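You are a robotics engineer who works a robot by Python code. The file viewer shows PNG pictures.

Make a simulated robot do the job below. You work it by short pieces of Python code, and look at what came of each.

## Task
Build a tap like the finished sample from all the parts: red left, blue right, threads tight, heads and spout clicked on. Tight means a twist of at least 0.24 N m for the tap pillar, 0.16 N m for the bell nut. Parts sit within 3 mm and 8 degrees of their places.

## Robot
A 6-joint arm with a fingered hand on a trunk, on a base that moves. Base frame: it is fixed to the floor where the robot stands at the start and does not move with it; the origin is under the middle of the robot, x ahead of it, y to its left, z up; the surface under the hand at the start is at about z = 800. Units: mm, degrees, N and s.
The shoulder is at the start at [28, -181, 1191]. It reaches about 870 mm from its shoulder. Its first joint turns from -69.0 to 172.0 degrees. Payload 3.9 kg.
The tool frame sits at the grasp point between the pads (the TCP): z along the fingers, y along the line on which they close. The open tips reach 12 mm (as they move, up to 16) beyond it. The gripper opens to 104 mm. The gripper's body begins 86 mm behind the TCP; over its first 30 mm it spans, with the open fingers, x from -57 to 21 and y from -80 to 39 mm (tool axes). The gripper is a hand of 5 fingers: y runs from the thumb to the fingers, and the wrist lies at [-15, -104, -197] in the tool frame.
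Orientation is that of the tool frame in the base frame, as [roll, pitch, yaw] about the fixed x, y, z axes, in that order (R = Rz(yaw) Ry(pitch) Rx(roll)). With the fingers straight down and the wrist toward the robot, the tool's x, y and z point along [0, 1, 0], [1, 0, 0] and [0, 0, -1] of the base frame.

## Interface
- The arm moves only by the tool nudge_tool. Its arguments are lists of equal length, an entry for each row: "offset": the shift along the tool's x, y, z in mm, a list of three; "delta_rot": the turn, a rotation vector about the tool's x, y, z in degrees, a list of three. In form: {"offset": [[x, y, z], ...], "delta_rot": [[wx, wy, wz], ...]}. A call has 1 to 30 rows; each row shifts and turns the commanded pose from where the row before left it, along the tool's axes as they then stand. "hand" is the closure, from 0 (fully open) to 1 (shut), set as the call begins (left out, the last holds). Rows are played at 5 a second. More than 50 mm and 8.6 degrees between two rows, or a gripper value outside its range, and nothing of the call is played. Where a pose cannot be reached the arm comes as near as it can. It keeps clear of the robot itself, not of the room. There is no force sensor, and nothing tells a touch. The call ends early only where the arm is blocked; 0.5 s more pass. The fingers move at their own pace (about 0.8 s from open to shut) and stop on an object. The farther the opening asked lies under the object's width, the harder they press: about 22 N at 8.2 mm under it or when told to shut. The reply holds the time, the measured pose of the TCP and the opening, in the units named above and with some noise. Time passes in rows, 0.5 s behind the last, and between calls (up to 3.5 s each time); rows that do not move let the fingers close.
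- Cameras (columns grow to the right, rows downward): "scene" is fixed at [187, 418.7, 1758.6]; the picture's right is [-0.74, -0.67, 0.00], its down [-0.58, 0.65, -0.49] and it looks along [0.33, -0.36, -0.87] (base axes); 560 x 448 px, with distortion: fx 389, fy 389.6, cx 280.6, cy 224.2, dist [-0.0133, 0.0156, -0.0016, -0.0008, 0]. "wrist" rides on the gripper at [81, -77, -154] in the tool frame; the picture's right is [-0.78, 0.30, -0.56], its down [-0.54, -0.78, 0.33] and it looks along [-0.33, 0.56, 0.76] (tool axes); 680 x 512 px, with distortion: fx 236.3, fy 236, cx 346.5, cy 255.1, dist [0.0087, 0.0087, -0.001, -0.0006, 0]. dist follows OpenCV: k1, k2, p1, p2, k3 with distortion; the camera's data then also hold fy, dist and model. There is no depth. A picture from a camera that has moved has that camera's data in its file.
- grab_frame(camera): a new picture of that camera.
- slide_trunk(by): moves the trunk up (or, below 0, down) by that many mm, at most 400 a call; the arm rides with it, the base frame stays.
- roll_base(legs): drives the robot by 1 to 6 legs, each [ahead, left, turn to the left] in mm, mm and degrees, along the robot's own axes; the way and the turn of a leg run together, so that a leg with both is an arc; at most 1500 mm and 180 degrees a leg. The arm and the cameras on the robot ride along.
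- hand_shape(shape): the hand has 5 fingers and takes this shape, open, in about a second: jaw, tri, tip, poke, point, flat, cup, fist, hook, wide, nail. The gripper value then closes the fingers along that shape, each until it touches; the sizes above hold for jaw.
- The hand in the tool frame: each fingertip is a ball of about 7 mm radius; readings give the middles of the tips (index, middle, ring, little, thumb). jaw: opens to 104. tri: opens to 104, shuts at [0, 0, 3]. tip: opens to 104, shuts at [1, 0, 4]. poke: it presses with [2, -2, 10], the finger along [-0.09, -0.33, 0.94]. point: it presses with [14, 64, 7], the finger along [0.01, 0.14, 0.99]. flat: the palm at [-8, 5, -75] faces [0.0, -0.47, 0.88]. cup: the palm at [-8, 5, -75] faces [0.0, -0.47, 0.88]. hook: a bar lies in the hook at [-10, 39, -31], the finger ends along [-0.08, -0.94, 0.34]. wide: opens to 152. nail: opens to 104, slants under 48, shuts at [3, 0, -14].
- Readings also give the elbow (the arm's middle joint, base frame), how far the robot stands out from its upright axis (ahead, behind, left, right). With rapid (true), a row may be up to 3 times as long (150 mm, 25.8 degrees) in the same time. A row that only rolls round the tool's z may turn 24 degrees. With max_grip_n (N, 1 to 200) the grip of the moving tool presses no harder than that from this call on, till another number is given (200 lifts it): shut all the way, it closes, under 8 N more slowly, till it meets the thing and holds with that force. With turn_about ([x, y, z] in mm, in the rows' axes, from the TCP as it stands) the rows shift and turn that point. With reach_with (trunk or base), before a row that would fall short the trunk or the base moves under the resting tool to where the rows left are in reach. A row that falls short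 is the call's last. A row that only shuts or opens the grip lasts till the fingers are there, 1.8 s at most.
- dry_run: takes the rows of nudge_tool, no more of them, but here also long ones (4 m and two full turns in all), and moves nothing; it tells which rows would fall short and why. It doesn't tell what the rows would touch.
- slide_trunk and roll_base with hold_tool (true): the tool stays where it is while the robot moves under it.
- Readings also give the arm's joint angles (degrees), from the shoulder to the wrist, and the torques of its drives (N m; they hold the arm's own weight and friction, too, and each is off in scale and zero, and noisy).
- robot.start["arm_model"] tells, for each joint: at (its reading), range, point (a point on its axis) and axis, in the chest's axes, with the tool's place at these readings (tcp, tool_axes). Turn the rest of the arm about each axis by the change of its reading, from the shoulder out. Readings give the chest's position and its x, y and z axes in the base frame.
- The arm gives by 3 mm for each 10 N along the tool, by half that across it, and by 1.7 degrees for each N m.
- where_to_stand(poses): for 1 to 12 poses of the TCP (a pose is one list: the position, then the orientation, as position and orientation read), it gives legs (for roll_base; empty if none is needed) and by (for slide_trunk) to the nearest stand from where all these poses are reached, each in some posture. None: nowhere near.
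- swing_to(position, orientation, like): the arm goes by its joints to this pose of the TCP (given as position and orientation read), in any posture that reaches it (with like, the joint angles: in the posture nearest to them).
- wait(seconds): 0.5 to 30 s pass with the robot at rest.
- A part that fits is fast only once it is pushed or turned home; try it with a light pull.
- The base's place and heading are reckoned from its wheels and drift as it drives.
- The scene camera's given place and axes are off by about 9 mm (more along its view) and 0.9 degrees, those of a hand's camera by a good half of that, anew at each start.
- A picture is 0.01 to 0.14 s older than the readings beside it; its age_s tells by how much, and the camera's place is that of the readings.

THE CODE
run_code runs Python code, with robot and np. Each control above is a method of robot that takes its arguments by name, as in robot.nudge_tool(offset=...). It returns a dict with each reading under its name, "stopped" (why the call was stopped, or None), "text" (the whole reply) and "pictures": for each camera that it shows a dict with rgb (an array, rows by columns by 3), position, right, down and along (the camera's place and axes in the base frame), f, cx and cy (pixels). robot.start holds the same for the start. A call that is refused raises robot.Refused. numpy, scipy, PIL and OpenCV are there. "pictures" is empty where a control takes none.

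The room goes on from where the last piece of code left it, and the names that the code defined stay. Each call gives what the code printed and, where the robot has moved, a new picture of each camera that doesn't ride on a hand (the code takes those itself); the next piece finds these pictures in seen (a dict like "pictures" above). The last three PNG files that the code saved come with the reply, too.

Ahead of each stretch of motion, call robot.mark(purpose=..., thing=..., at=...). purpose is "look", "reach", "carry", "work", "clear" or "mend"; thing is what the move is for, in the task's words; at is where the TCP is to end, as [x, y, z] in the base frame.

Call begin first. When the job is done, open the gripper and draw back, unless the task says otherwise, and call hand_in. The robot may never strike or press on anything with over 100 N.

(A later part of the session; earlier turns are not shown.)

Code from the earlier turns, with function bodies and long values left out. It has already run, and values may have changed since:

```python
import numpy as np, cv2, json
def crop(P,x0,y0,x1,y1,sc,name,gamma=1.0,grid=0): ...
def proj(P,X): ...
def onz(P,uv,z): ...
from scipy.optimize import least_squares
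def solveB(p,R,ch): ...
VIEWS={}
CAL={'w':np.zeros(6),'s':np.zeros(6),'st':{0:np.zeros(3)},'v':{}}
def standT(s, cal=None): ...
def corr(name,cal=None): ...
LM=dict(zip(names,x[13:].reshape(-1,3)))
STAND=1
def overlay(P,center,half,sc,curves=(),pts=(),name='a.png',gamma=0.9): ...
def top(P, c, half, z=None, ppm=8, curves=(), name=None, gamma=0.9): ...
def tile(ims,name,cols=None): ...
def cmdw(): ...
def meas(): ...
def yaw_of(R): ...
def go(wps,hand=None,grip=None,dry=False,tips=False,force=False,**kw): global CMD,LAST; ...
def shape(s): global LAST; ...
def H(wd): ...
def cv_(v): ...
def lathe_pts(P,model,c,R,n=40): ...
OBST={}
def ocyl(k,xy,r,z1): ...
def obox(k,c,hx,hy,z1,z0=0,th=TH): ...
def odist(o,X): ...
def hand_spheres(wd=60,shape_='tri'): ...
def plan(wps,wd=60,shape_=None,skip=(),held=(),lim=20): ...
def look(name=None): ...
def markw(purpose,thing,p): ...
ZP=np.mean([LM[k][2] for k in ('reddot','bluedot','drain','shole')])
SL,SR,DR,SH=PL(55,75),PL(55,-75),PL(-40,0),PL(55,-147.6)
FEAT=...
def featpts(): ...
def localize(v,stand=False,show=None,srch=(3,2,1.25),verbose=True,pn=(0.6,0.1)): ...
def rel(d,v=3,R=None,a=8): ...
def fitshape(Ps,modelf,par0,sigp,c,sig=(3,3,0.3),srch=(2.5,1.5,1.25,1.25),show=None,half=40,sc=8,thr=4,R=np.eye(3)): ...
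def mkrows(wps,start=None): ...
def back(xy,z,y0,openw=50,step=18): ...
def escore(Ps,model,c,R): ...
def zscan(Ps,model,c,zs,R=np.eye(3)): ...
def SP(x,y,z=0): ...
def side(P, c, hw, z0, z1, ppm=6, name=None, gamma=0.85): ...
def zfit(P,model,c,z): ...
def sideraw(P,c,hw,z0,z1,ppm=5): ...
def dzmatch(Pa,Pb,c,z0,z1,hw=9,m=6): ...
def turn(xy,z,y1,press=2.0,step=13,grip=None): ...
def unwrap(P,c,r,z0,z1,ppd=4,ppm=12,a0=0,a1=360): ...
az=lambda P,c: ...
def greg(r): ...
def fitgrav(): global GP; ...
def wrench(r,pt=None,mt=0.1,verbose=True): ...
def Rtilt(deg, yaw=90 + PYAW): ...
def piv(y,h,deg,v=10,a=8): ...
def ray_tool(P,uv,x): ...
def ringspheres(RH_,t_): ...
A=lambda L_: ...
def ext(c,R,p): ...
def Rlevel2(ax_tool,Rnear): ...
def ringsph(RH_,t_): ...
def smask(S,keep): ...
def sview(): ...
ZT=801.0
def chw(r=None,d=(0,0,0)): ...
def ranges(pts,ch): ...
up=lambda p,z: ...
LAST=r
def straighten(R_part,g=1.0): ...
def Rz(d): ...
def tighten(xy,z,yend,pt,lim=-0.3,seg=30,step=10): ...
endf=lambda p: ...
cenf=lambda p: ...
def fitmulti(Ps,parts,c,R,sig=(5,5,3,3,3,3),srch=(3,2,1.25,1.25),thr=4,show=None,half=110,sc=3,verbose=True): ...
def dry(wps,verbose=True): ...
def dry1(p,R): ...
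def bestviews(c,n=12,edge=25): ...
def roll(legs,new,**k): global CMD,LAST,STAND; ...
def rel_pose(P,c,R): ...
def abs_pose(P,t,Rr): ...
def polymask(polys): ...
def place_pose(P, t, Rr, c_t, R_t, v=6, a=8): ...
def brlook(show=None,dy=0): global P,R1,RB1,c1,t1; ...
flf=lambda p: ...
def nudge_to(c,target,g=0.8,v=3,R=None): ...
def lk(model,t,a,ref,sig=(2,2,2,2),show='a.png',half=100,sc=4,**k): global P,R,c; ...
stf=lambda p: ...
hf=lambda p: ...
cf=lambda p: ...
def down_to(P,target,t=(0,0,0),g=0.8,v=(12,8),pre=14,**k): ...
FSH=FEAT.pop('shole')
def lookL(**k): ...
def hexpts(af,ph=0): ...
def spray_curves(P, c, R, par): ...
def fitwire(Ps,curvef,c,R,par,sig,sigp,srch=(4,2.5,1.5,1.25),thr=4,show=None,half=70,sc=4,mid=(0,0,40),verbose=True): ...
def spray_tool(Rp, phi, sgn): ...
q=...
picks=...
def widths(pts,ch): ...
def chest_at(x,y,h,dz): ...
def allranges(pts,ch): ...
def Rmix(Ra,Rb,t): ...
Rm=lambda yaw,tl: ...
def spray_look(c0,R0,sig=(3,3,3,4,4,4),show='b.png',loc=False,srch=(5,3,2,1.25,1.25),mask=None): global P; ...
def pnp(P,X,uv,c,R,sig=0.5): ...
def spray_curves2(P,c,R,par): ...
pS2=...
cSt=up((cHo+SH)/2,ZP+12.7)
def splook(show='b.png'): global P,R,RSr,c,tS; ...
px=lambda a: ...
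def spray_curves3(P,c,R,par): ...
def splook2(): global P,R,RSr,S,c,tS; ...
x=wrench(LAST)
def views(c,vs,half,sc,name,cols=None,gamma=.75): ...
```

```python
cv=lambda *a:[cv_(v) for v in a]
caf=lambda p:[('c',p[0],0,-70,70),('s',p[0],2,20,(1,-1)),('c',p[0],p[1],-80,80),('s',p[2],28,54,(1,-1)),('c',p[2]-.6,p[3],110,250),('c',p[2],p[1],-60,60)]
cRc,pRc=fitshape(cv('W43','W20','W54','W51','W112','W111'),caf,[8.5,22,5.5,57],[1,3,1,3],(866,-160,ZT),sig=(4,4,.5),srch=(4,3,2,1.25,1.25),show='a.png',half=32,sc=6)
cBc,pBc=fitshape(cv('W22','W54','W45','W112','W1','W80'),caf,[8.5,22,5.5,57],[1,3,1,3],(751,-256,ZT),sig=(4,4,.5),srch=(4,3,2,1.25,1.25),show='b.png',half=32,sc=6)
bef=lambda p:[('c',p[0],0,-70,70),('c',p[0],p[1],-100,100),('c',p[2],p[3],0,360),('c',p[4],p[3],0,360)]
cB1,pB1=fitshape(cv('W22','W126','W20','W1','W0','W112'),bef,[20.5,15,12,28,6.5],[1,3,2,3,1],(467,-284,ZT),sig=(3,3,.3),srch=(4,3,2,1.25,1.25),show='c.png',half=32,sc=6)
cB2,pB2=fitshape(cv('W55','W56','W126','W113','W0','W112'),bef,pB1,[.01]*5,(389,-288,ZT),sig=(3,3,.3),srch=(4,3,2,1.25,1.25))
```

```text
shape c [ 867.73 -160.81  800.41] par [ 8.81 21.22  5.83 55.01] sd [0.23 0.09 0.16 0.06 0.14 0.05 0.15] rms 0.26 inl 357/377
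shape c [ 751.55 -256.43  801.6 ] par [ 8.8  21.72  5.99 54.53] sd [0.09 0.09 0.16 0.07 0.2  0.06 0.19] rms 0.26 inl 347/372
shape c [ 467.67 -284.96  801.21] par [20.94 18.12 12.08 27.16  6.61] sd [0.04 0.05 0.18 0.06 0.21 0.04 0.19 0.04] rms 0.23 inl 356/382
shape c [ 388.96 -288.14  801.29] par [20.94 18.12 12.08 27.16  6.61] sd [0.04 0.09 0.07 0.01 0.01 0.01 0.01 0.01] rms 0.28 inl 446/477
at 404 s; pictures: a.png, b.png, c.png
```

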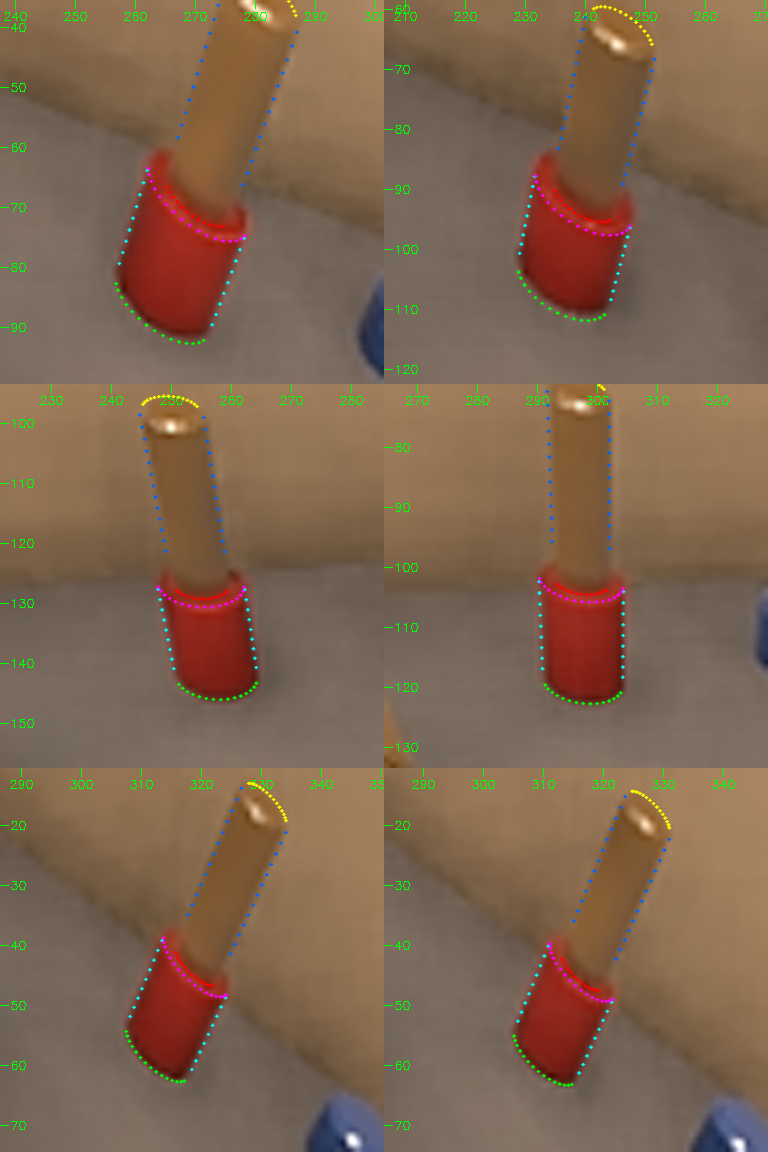

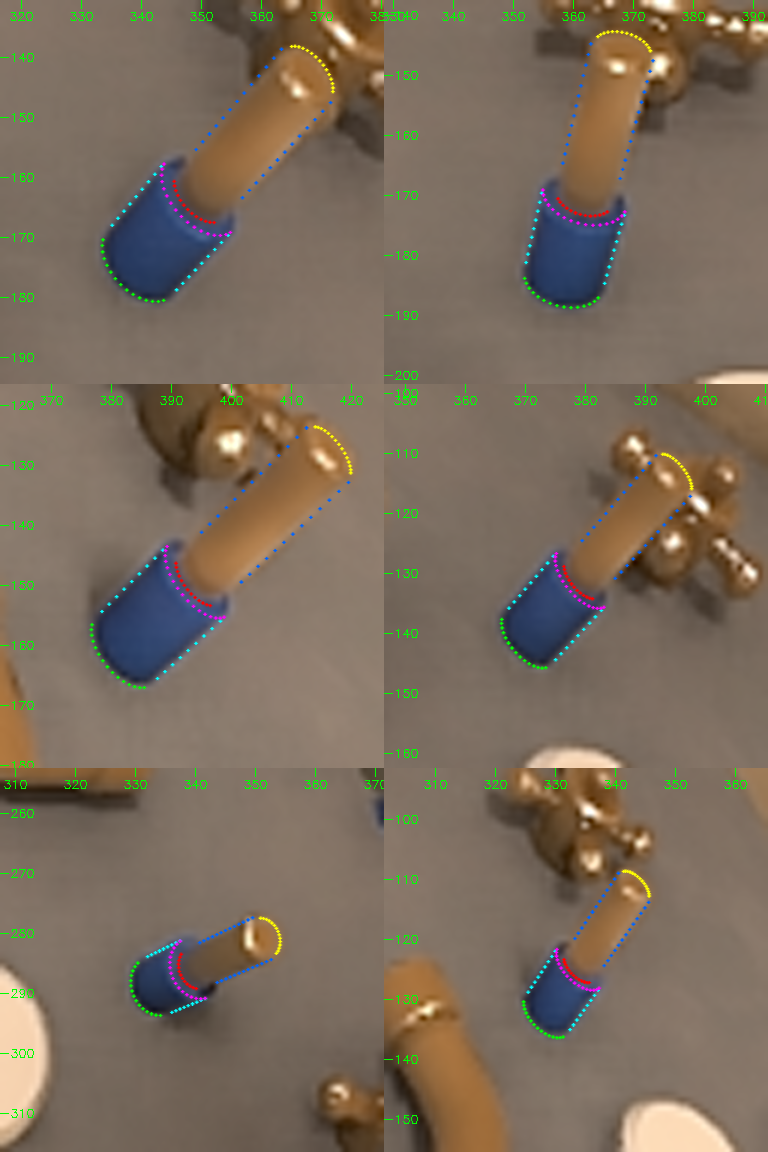

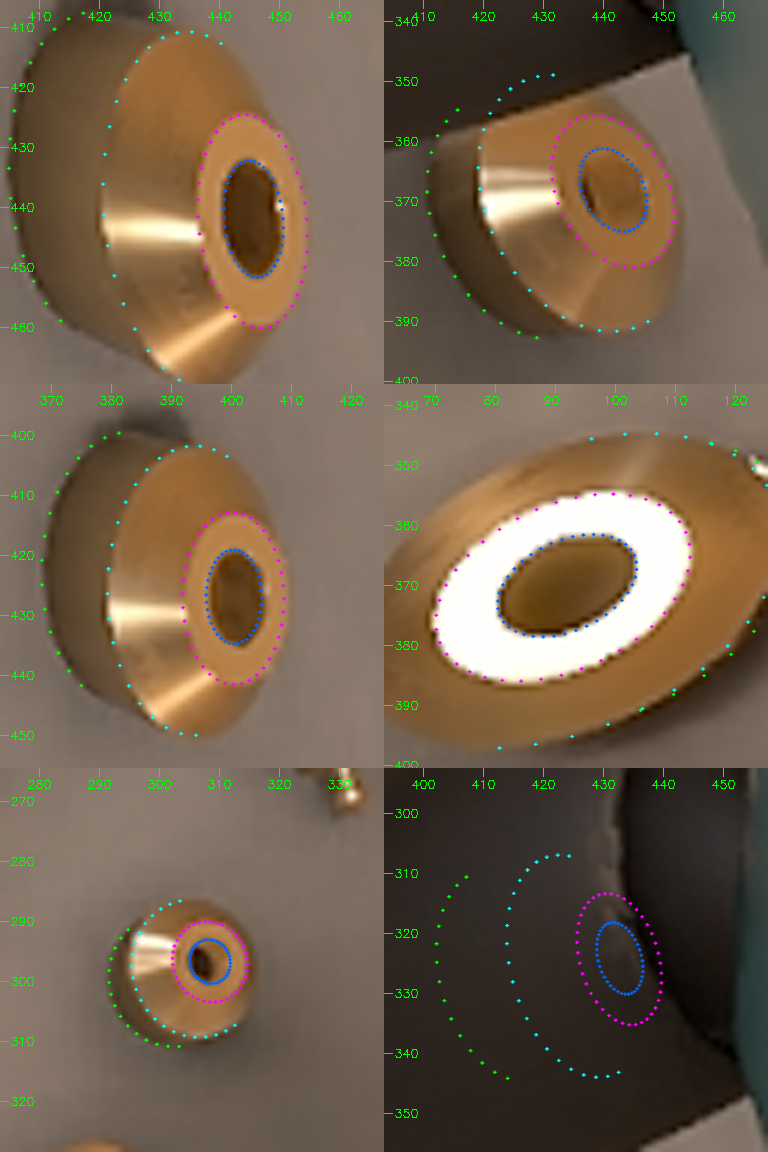

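```python
tile([top(cv_(v),np.array([880,-230,801.]),130,ppm=3) for v in ('W111','W80','W20','W1')],'a.png',2)
S=sview(); top(S,np.array([800,-150,801.]),330,ppm=1.5,name='b.png');
crop(cv_('W111'),0,0,680,512,2,'c.png',0.7,40);
```

```text
at 404 s; pictures: a.png, b.png, c.png
```

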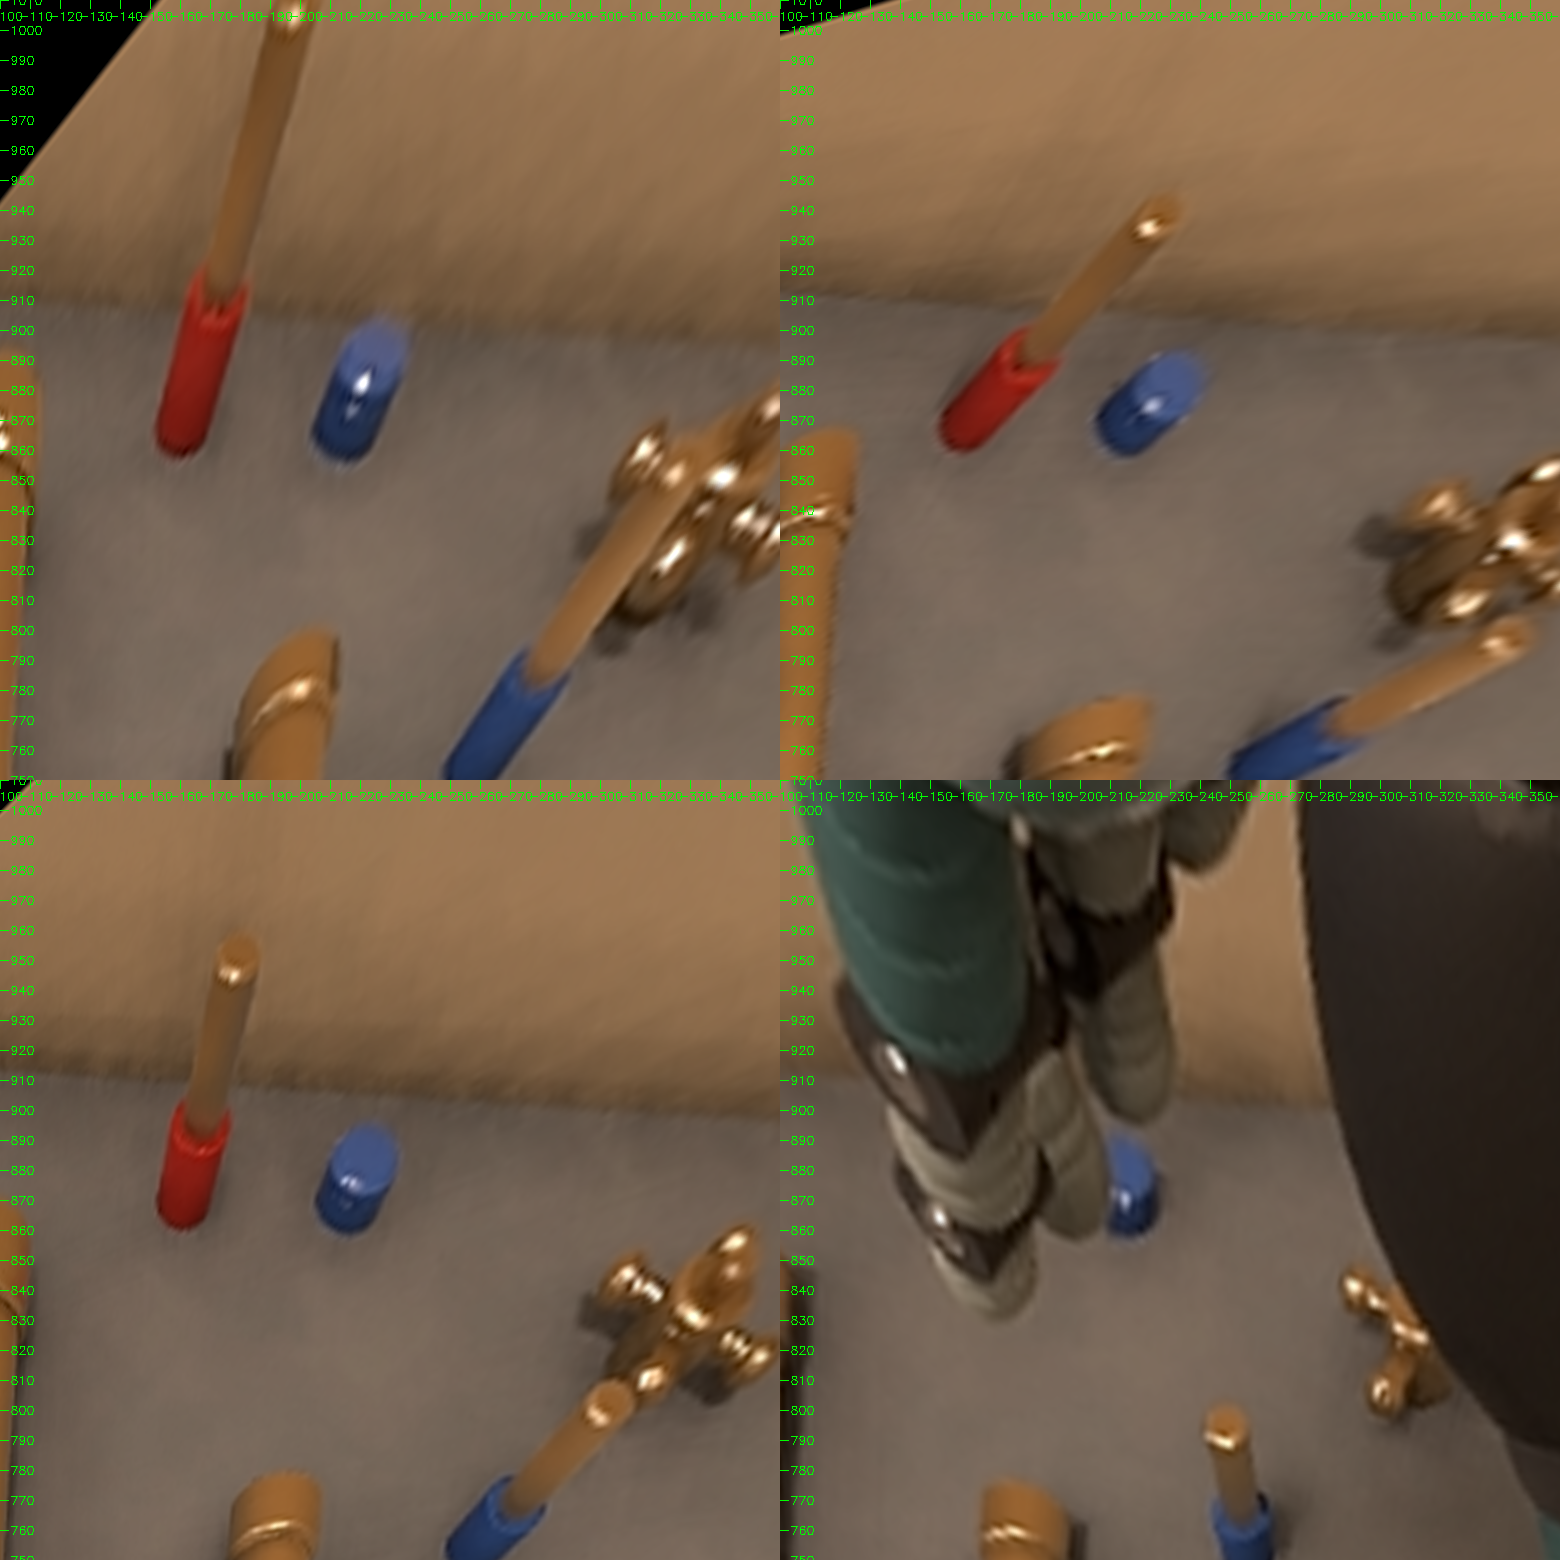

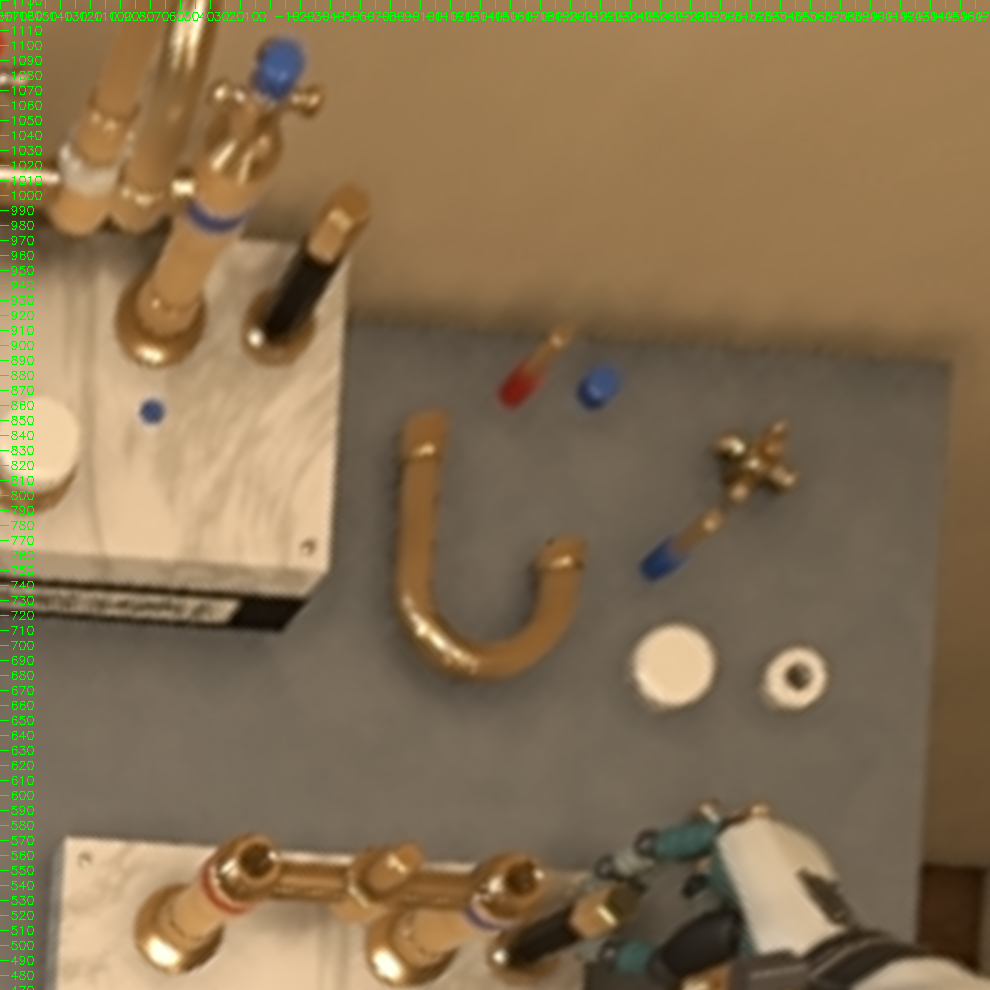

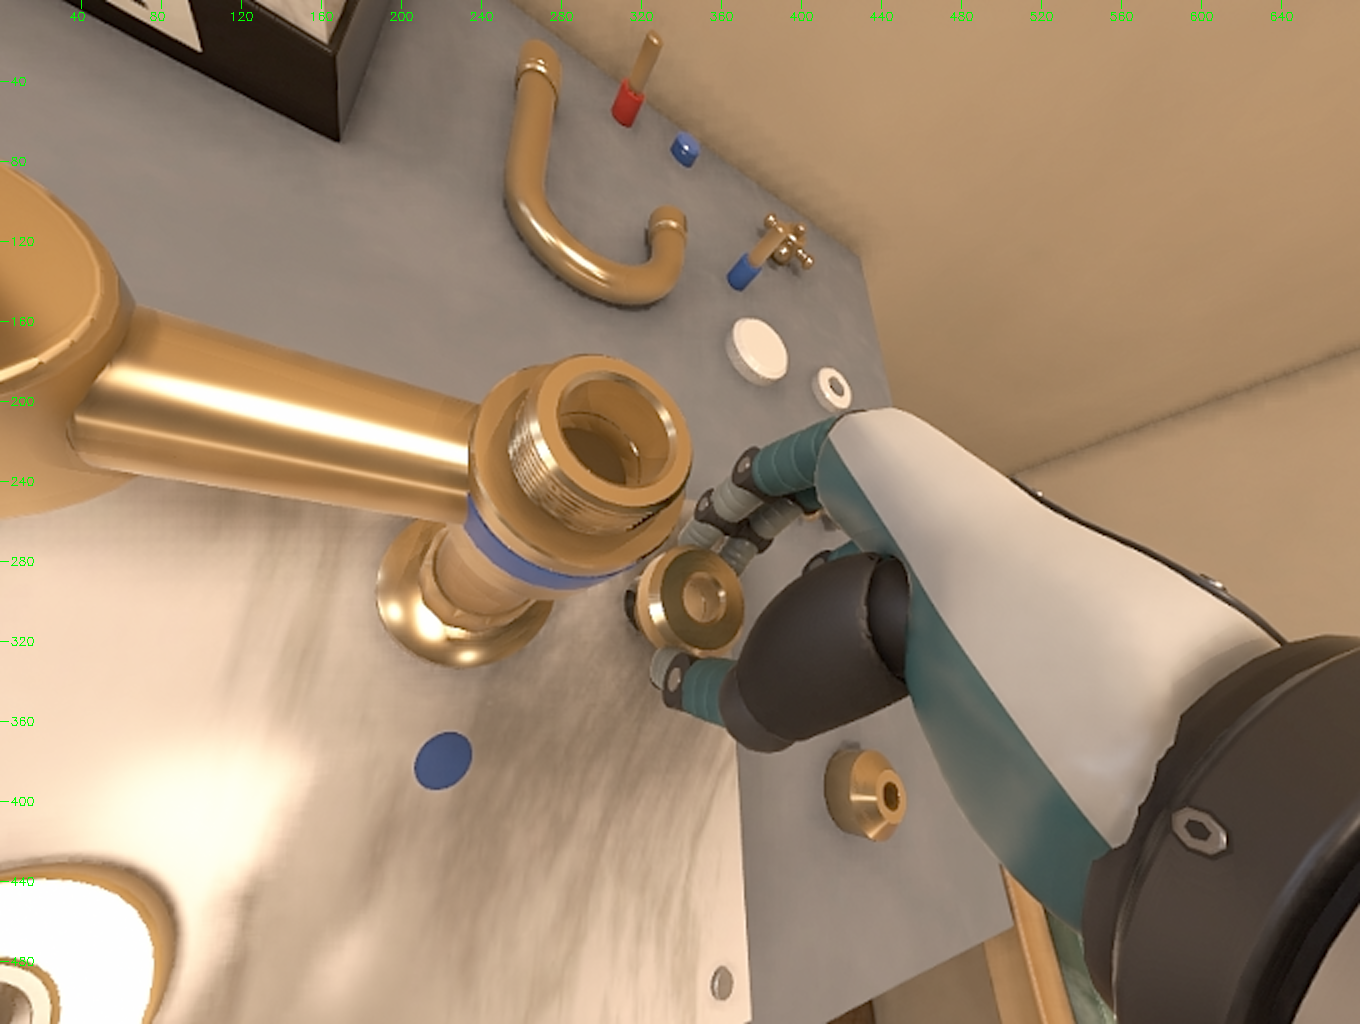

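```python
tile([crop(S,200,330,340,448,6,None,0.5,20),crop(S,330,150,470,300,5,None,0.5,20)],'a.png',2)
print('wall foot',onz(S,np.array([[390.,137.],[420,157]]),0.))
print('corners',onz(S,np.array([[241.,372.],[440,189],[302,87]]),801.))
bestviews(np.array([335,340,300.]),10); print(); bestviews(np.array([300,-410,300.]),6)
```

```text
wall foot [[  783.79 -1201.35     0.  ]
 [  568.53 -1194.54     0.  ]]
corners [[ 357.76  370.95  801.  ]
 [ 288.02 -403.8   801.  ]
 [ 882.51 -450.03  801.  ]]
(679, 'W109', [187.0, 341.0], [304.0, 319.0, 978.0])
(701, 'W102', [137.0, 428.0], [457.0, 371.0, 990.0])
(704, 'W65', [183.0, 311.0], [290.0, 245.0, 996.0])
(713, 'W108', [184.0, 343.0], [308.0, 322.0, 1012.0])
(731, 'W101', [137.0, 426.0], [462.0, 370.0, 1019.0])
(732, 'W110', [179.0, 341.0], [314.0, 309.0, 1031.0])
(738, 'W18', [36.0, 401.0], [445.0, 162.0, 1008.0])
(738, 'W82', [291.0, 414.0], [644.0, 299.0, 969.0])
(739, 'W83', [291.0, 415.0], [644.0, 299.0, 970.0])
(744, 'W103', [137.0, 418.0], [451.0, 364.0, 1035.0])

(721, 'W55', [124.0, 368.0], [370.0, -55.0, 924.0])
(730, 'W59', [34.0, 360.0], [371.0, 32.0, 876.0])
(731, 'W56', [133.0, 370.0], [369.0, -35.0, 924.0])
(738, 'W57', [140.0, 370.0], [370.0, -22.0, 924.0])
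(761, 'W58', [187.0, 387.0], [373.0, -3.0, 939.0])
(797, 'W113', [324.0, 404.0], [455.0, -46.0, 992.0])
at 404 s; pictures: a.png
```

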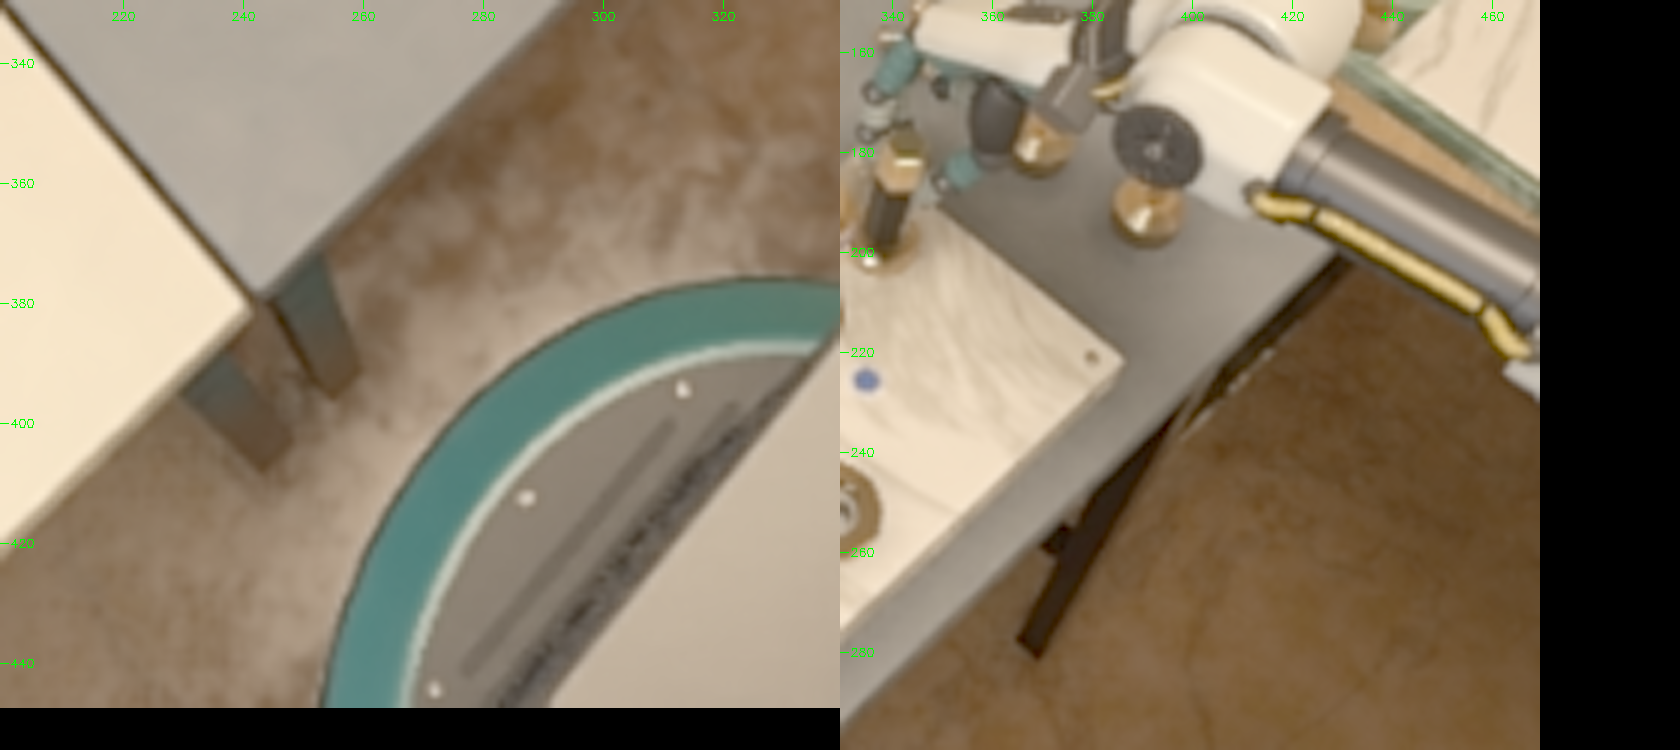

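```python
print('grey leg',onz(S,np.array([[255.,396.],[259.5,391.5],[248,384]]),0.))
print('white leg',onz(S,np.array([[243.5,408.],[248.,403.]]),0.))
print('right leg',onz(S,np.array([[369.,281.],[365.,277.]]),0.))
print('table corner',onz(S,np.array([[242.5,378.]]),801.))
print(crop(S,360,60,560,260,5,'a.png',0.6,20).shape)
print(proj(S,np.array([[910,-450,0.],[900,-800,0],[1000,-800,0],[1100,-800,0]])))
print(LAST['text'])
```

```text
grey leg [[380.43 361.76   0.  ]
 [378.75 336.4    0.  ]
 [435.34 348.32   0.  ]]
white leg [[383.33 426.71   0.  ]
 [383.02 400.69   0.  ]]
right leg [[ 333.55 -377.34    0.  ]
 [ 360.2  -380.82    0.  ]]
table corner [[345.64 377.95 801.  ]]
(1000, 1000, 3)
[[290.44 203.07]
 [332.74 165.86]
 [319.27 156.44]
 [306.18 147.29]]
time_s: 403.9
position: [489.3, -145.6, 899.6]
orientation: [176.1, -18.8, 80.9]
width: 13.3
shape: tri
fingertips: [[9.2, 15.2, 4.0], [-9.2, 8.2, 3.1], [-24.4, -5.2, -65.2], [-37.0, -5.8, -70.5], [0.0, -15.9, 2.9]]
joint angles: [-2.2, 61.4, 0.0, 95.2, 67.5, -45.2, 18.1]
joint torques: [9.26, 15.5, 0.28, 3.09, -0.93, 0.98, -0.07]
elbow: [53.1, -132.8, 1103.2]
joints allow a turn about the tool's z of: [110.0, -70.0]
trunk travel left (down, up): [-367.0, 90.0]
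robot x, y, heading: [16.5, 336.6, 0.2]
stands out: [518.0, 312.0, 292.0, 578.0]
chest position: [-6.6, 332.7, 1263.5]
chest axes: [[0.9997, -0.0001, -0.023], [0.0002, 1.0, 0.0042], [0.023, -0.0042, 0.9997]]
at 404 s; pictures: a.png
```

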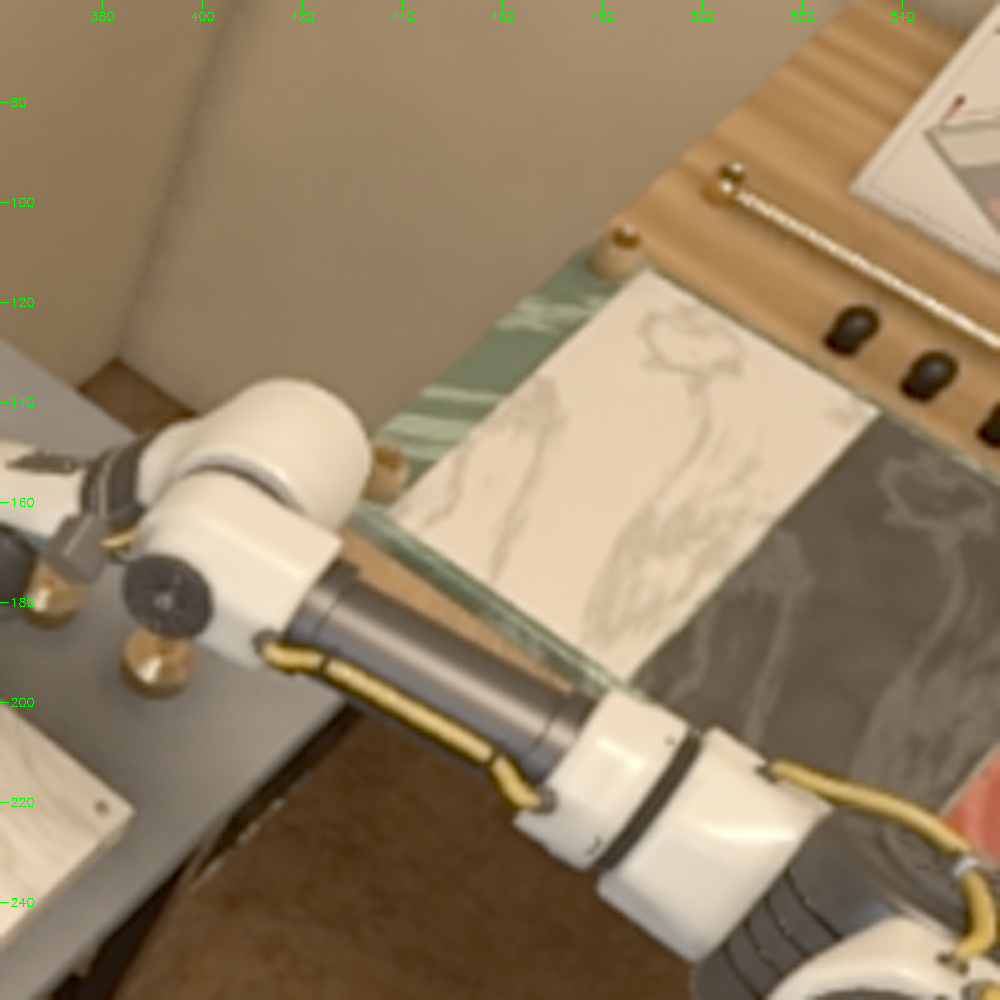

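```python
print('room corner',onz(S,np.array([383.,131.]),0.))
for z in (400,550,700,800): print(z,onz(S,np.array([[366.,360.],[340,388],[410,362],[300,440]]),float(z)).round()[:,:2].tolist())
crop(S,240,300,560,448,4,'a.png',0.7,20)
obox('wall',(1408,-192),500,1500,3000); obox('table',(607,-32),292,392,799)
ocyl('redstem',cRc,8.8,856); ocyl('bluestem',cBc,8.8,856); ocyl('spray',SH,13.6,ZP+12.7+84); ocyl('bell1',cB1,21,828); ocyl('bell2',cB2,21,828)
for i,p_ in enumerate([(845,-98),(810,-97),(775,-96),(740,-96),(710,-103),(688,-125),(685,-150),(700,-175),(730,-185),(755,-188)]): ocyl('sp%d'%i,p_,14,828)
OBST.pop('spoutarc',None)
for st_ in ((80,100,25,0),(100,80,20,0),(100,130,25,0),(60,120,30,0),(100,100,0,-70),(120,60,10,0)):
    ch=chest_at(*st_); print(st_)
    for tl in (15,25):
        print('  tilt',tl,[(y,None if (q:=solveB(up(cRc,846),Rtilt(tl,y),ch)) is None else q.round().astype(int).tolist()) for y in (20,40,60)])
```

```text
room corner [  842.17 -1211.75     0.  ]
400 [[140.0, 38.0], [150.0, 168.0], [26.0, -57.0], [148.0, 369.0]]
550 [[146.0, 80.0], [155.0, 195.0], [45.0, -6.0], [153.0, 374.0]]
700 [[152.0, 121.0], [160.0, 222.0], [63.0, 46.0], [158.0, 379.0]]
800 [[156.0, 148.0], [163.0, 240.0], [75.0, 80.0], [162.0, 383.0]]
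(80, 100, 25, 0)
  tilt 15 [(20, None), (40, [49, 24, 29, -12, -50, 72]), (60, [46, 28, 35, 8, -46, 42])]
  tilt 25 [(20, [46, 22, 32, -23, -53, 102]), (40, [39, 26, 43, -4, -47, 75]), (60, [40, 31, 42, 21, -42, 42])]
(100, 80, 20, 0)
  tilt 15 [(20, None), (40, [48, 17, 35, -17, -53, 72]), (60, [45, 21, 41, 3, -49, 44])]
  tilt 25 [(20, [46, 15, 35, -28, -55, 102]), (40, [40, 19, 46, -10, -49, 75]), (60, [40, 24, 47, 14, -45, 44])]
(100, 130, 25, 0)
  tilt 15 [(20, [49, 24, 28, -21, -59, 93]), (40, [40, 28, 43, -6, -55, 70]), (60, [38, 32, 46, 14, -50, 43])]
  tilt 25 [(20, [38, 25, 44, -17, -57, 99]), (40, [32, 30, 52, 1, -49, 75]), (60, [33, 35, 50, 26, -44, 43])]
(60, 120, 30, 0)
  tilt 15 [(20, None), (40, None), (60, None)]
  tilt 25 [(20, None), (40, [39, 33, 37, 2, -43, 74]), (60, [43, 38, 32, 29, -38, 36])]
(100, 100, 0, -70)
  tilt 15 [(20, None), (40, None), (60, None)]
  tilt 25 [(20, None), (40, [62, 0, 29, -19, -47, 66]), (60, [66, 4, 26, 6, -44, 33])]
(120, 60, 10, 0)
  tilt 15 [(20, None), (40, None), (60, [52, 8, 33, -7, -46, 44])]
  tilt 25 [(20, [52, 3, 25, -39, -52, 105]), (40, [46, 6, 40, -20, -46, 74]), (60, [47, 11, 42, 5, -44, 41])]
at 404 s; pictures: a.png
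```

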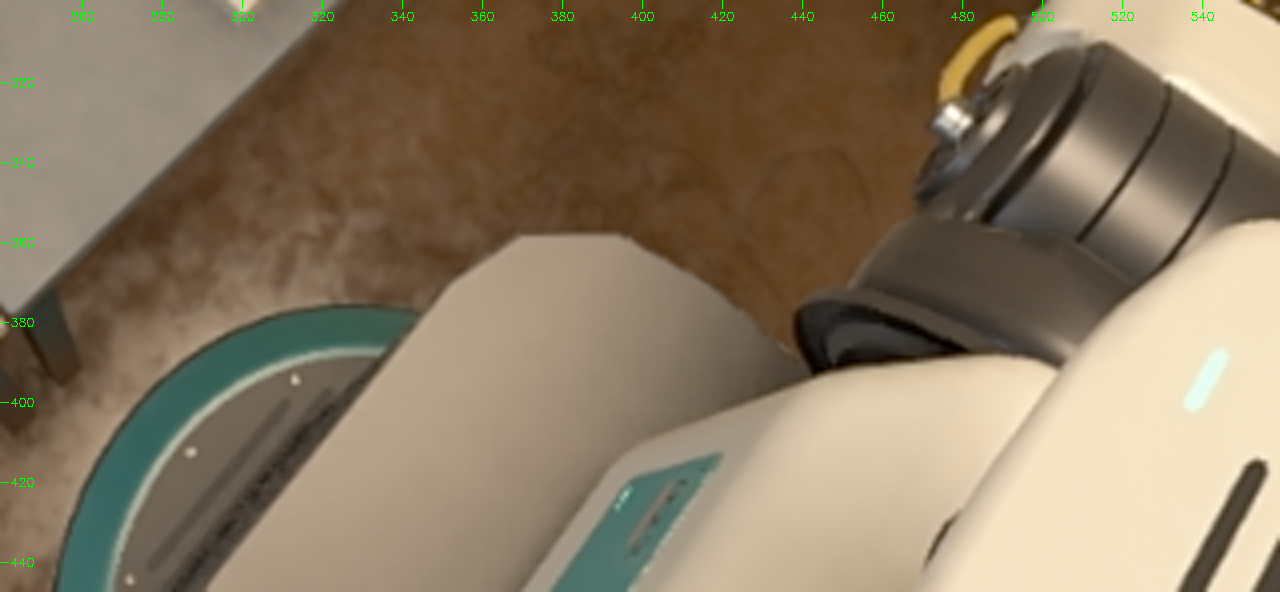

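```python
go([rel([0,0,-3],3)]); wrench(LAST)
markw('clear','side spray',cmdw()[0]+[0,-4,75]); shape('tip')
pc,Rc=cmdw(); w=[(pc+[0,-2,40],Rc,16,8),(pc+[6,-4,78],Rtilt(20,66),20,8)]
plan(w,wd=60); go(w,hand=H(34))
P=lookL(); c,R,_=fitwire([P],spray_curves3,cSt,Rz(102),pS2,(1,1,3,2,2,5),[.01]*7,srch=(4,2.5,1.5,1.25),show='a.png',half=70,sc=6); print(c-cSt)
```

```text
t 404.3 pos [ 485.96 -158.86  896.7 ] yaw 80.4 dev [1.67 0.74 5.37] rdev [0.32 0.08 0.05] w 13.3 stop None
   q [-1.8, 60.9, 0.0, 95.0, 67.2, -45.4, 17.7] tau [8.16, 14.45, 0.28, 2.83, -0.75, 0.71, -0.11]
   F [ 0.2 -0.3 -1.7] M [ 0.01 -0.01  0.08] sd Mz 0.09 dtau [-0.77 -0.25 -0.41 -0.01 -0.17 -0.09]
tip 93.0 [[0.6, 57.3, 2.9], [-8.9, -4.0, -44.9], [-24.7, -7.6, -57.0], [-37.1, -7.1, -65.2], [0.1, -56.9, 2.3]] None
model q min [ -5.  62.  95.  61. -48.  18.] max [ -2.  72. 102.  71. -43.  46.] bad []
clear spray/curl 15@0, spray/tip 15@0
5 rows
t 406.8 pos [ 491.33 -164.19  971.8 ] yaw 65.9 dev [ 1.03 -0.6   2.47] rdev [ 0.01 -0.21 -0.14] w 29.4 stop None
   q [-5.1, 73.0, 0.0, 103.3, 60.8, -47.2, 47.7] tau [8.81, 15.44, 0.31, 1.55, -0.9, 0.79, -0.09]
W127
loc W127 [-0.94  0.22  0.08  0.   -0.07 -0.04]  rms 0.15 inl 158/160 ['reddot', 'bluedot', 'smp_blue', 'eF', 'eR', 'sNR']
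wire c [ 485.11 -149.96  843.36] z [0.01 0.   1.  ] x [-0.15  0.99 -0.  ] drot [-0.15  0.45 -3.36] par [22.95 58.15 81.91  7.41 25.6  23.43  1.5 ] 
   sd [0.26 0.24 1.47 0.21 0.27 0.64 0.01 0.01 0.01 0.01 0.01 0.01 0.01] rms 0.29 inl 61/66
[-0.63 -0.97 -0.12]
at 407 s; pictures: scene, a.png
```

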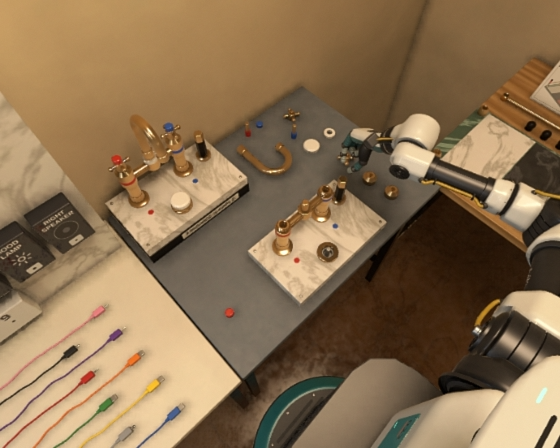

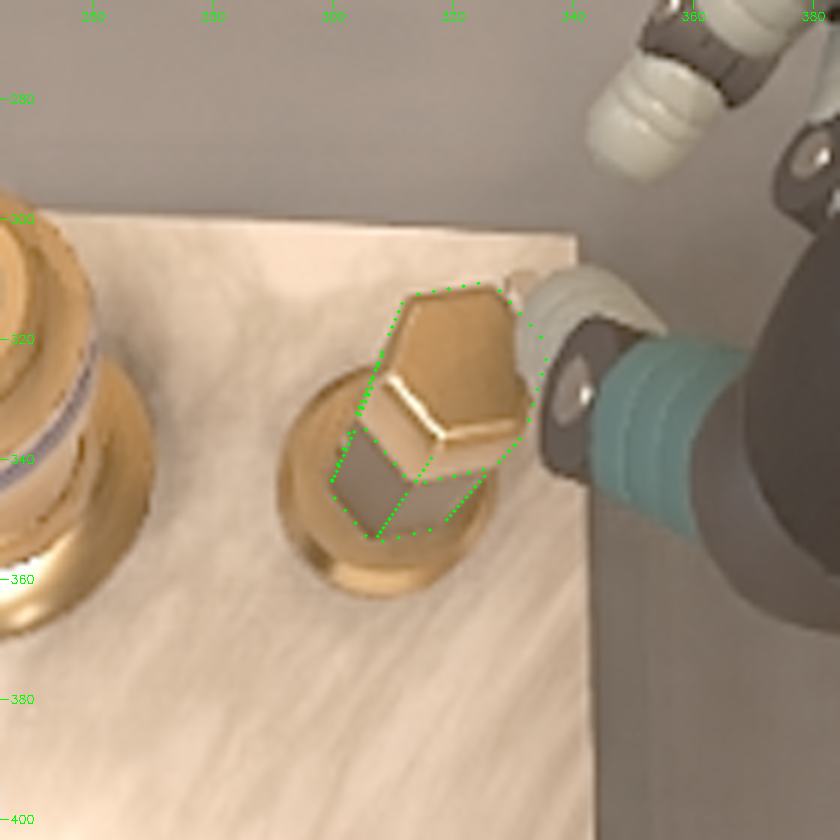

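```python
def basew(r=None):
    x,y,h=(r or LAST)['robot x, y, heading']; Rs,ts=standT(STAND); p=Rs@[x,y,0]+ts; return p[0],p[1],h+np.degrees(np.arctan2(Rs[1,0],Rs[0,0]))
def leg_to(x,y,h):
    x0,y0,h0=basew(); th=np.radians(h-h0); d=(Rz(-h0)@[x-x0,y-y0,0])[:2]
    V=np.eye(2) if abs(th)<1e-4 else np.array([[np.sin(th),np.cos(th)-1],[1-np.cos(th),np.sin(th)]])/th
    return [*np.linalg.solve(V,d).round(1).tolist(),round(float(h-h0),2)]
def ride(x,y,h,wd=34,held=(),n=10):
    # clearance of the riding arm along the arc
    x0,y0,h0=basew(); a,l,t=leg_to(x,y,h); p,R=meas(); pr=Rz(-h0)@(p-[x0,y0,0]); Rr=Rz(-h0)@R; hs=hand_spheres(wd,'tri' if LAST['shape']=='tri' else 'tip')+list(held); hp=np.array([s[:3] for s in hs],float); rr=np.array([s[3] for s in hs]); best={}
    for s in np.linspace(0,1,n+1):
        th=np.radians(t*s); V=np.eye(2)*s if abs(t)<1e-3 else np.array([[np.sin(th),np.cos(th)-1],[1-np.cos(th),np.sin(th)]])/np.radians(t)
        b=np.array([x0,y0,0])+Rz(h0)@np.r_[V@[a,l],0]; Rb=Rz(h0+t*s); pw=b+Rb@pr; X=pw+hp@(Rb@Rr).T
        for k,o in OBST.items():
            d=(odist(o,X)-rr).min()
            if d<30: best[k]=min(best.get(k,1e9),round(d))
        best['leg']=min(best.get('leg',1e9),round(np.hypot(b[0]-379,b[1]-345)-284-10))
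    print('ride end',pw.round(),'yaw %.0f'%yaw_of(Rb@Rr),best,[a,l,t])
def goto(x,y,h):
    return roll([leg_to(x,y,h)],max(CAL['st'])+1)
FST=(95,130,25); ride(*FST)
markw('reach','red cartridge',up(cRc,846))
r=goto(*FST); print(basew())
P=look(); CAR=caf([8.8,21.5,5.9,54.8]); overlay(P,np.array([340,256]),250,2,[c_+X for c_ in (cRc,cBc) for X,_,_,_ in lathe_pts(P,CAR,c_,np.eye(3))]+[featpts()[0]],name='a.png');
```

```text
ride end [ 735. -113.  972.] yaw 91 {'leg': 61} [35.6, -212.1, 25.17]
409.2 [97.8, 128.6, 24.7] None [ 735.15 -130.16  971.3 ] [ 733.96 -130.05  968.83]
(np.float64(95.24389432232478), np.float64(119.3579315496594), np.float64(24.331694102849692))
W128
at 409 s; pictures: scene, a.png
```

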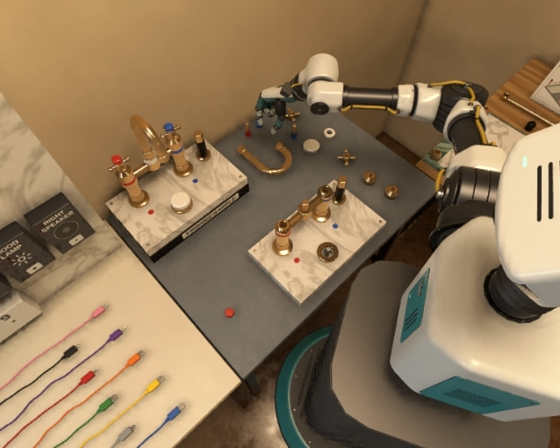

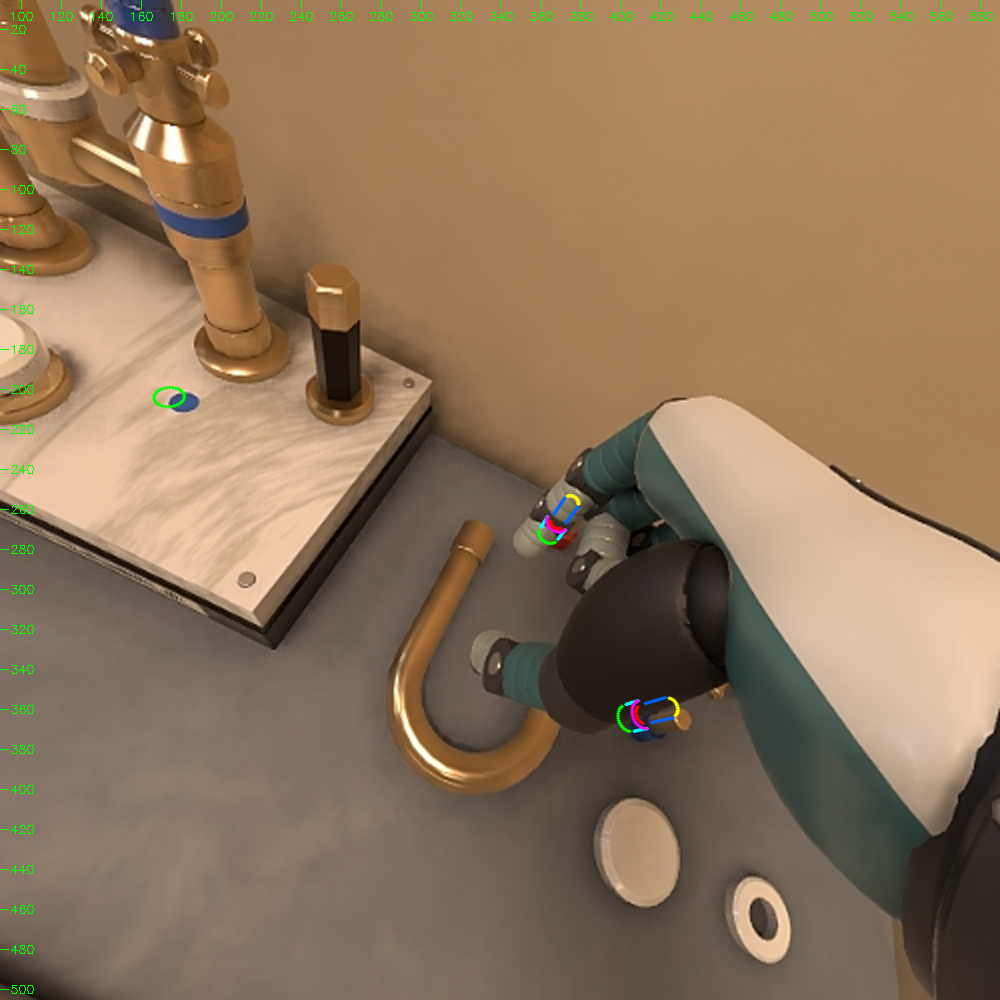

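```python
def coarse(v,X,uv):
    s=VIEWS[v]['stand']; st0=CAL['st'][s].copy(); X=np.array(X,float); uv=np.array(uv,float)
    f=lambda x:np.r_[(proj(corr(v,{'w':CAL['w'],'s':CAL['s'],'st':{s:st0+x},'v':{}}),X)-uv).ravel(),x[2]*0.5]
    so=least_squares(f,np.zeros(3)); CAL['st'][s]=st0+so.x; print('coarse',CAL['st'][s],so.fun.round(1))
coarse('W128',[LM['smp_blue'],LM['smp_sNR'],LM['smp_sFR']],[(181.5,206.5),(213,295.5),(293.5,197)])
FEAT['smp_sNR']=('c',LM['smp_sNR'].copy(),4.6); FEAT['smp_sFR']=('c',LM['smp_sFR'].copy(),4.6); FEAT['smp_sNL']=('c',LM['smp_sNL'].copy(),4.6)
FEAT['esN']=('l',SP(-90,-190,0),SP(-90,150,0)); FEAT['esR']=('l',SP(110,-190,0),SP(-90,-190,0))
P=localize('W128',stand=True,srch=(4,2.5,1.5,1.25),show='a.png'); print(basew())
```

```text
coarse [-2.64 -4.52 -0.01] [-0.1  0.6 -0.1 -0.5  0.2  0.1  0.2]
loc W128 [-0.02  0.03  0.06 -0.03  0.   -0.01] [-2.64 -5.    0.09] rms 0.12 inl 127/135 ['smp_red', 'smp_blue', 'smp_sFR', 'esN', 'esR']
(np.float64(94.94994032238478), np.float64(122.94663064848736), np.float64(24.792603933066882))
at 409 s; pictures: a.png
```

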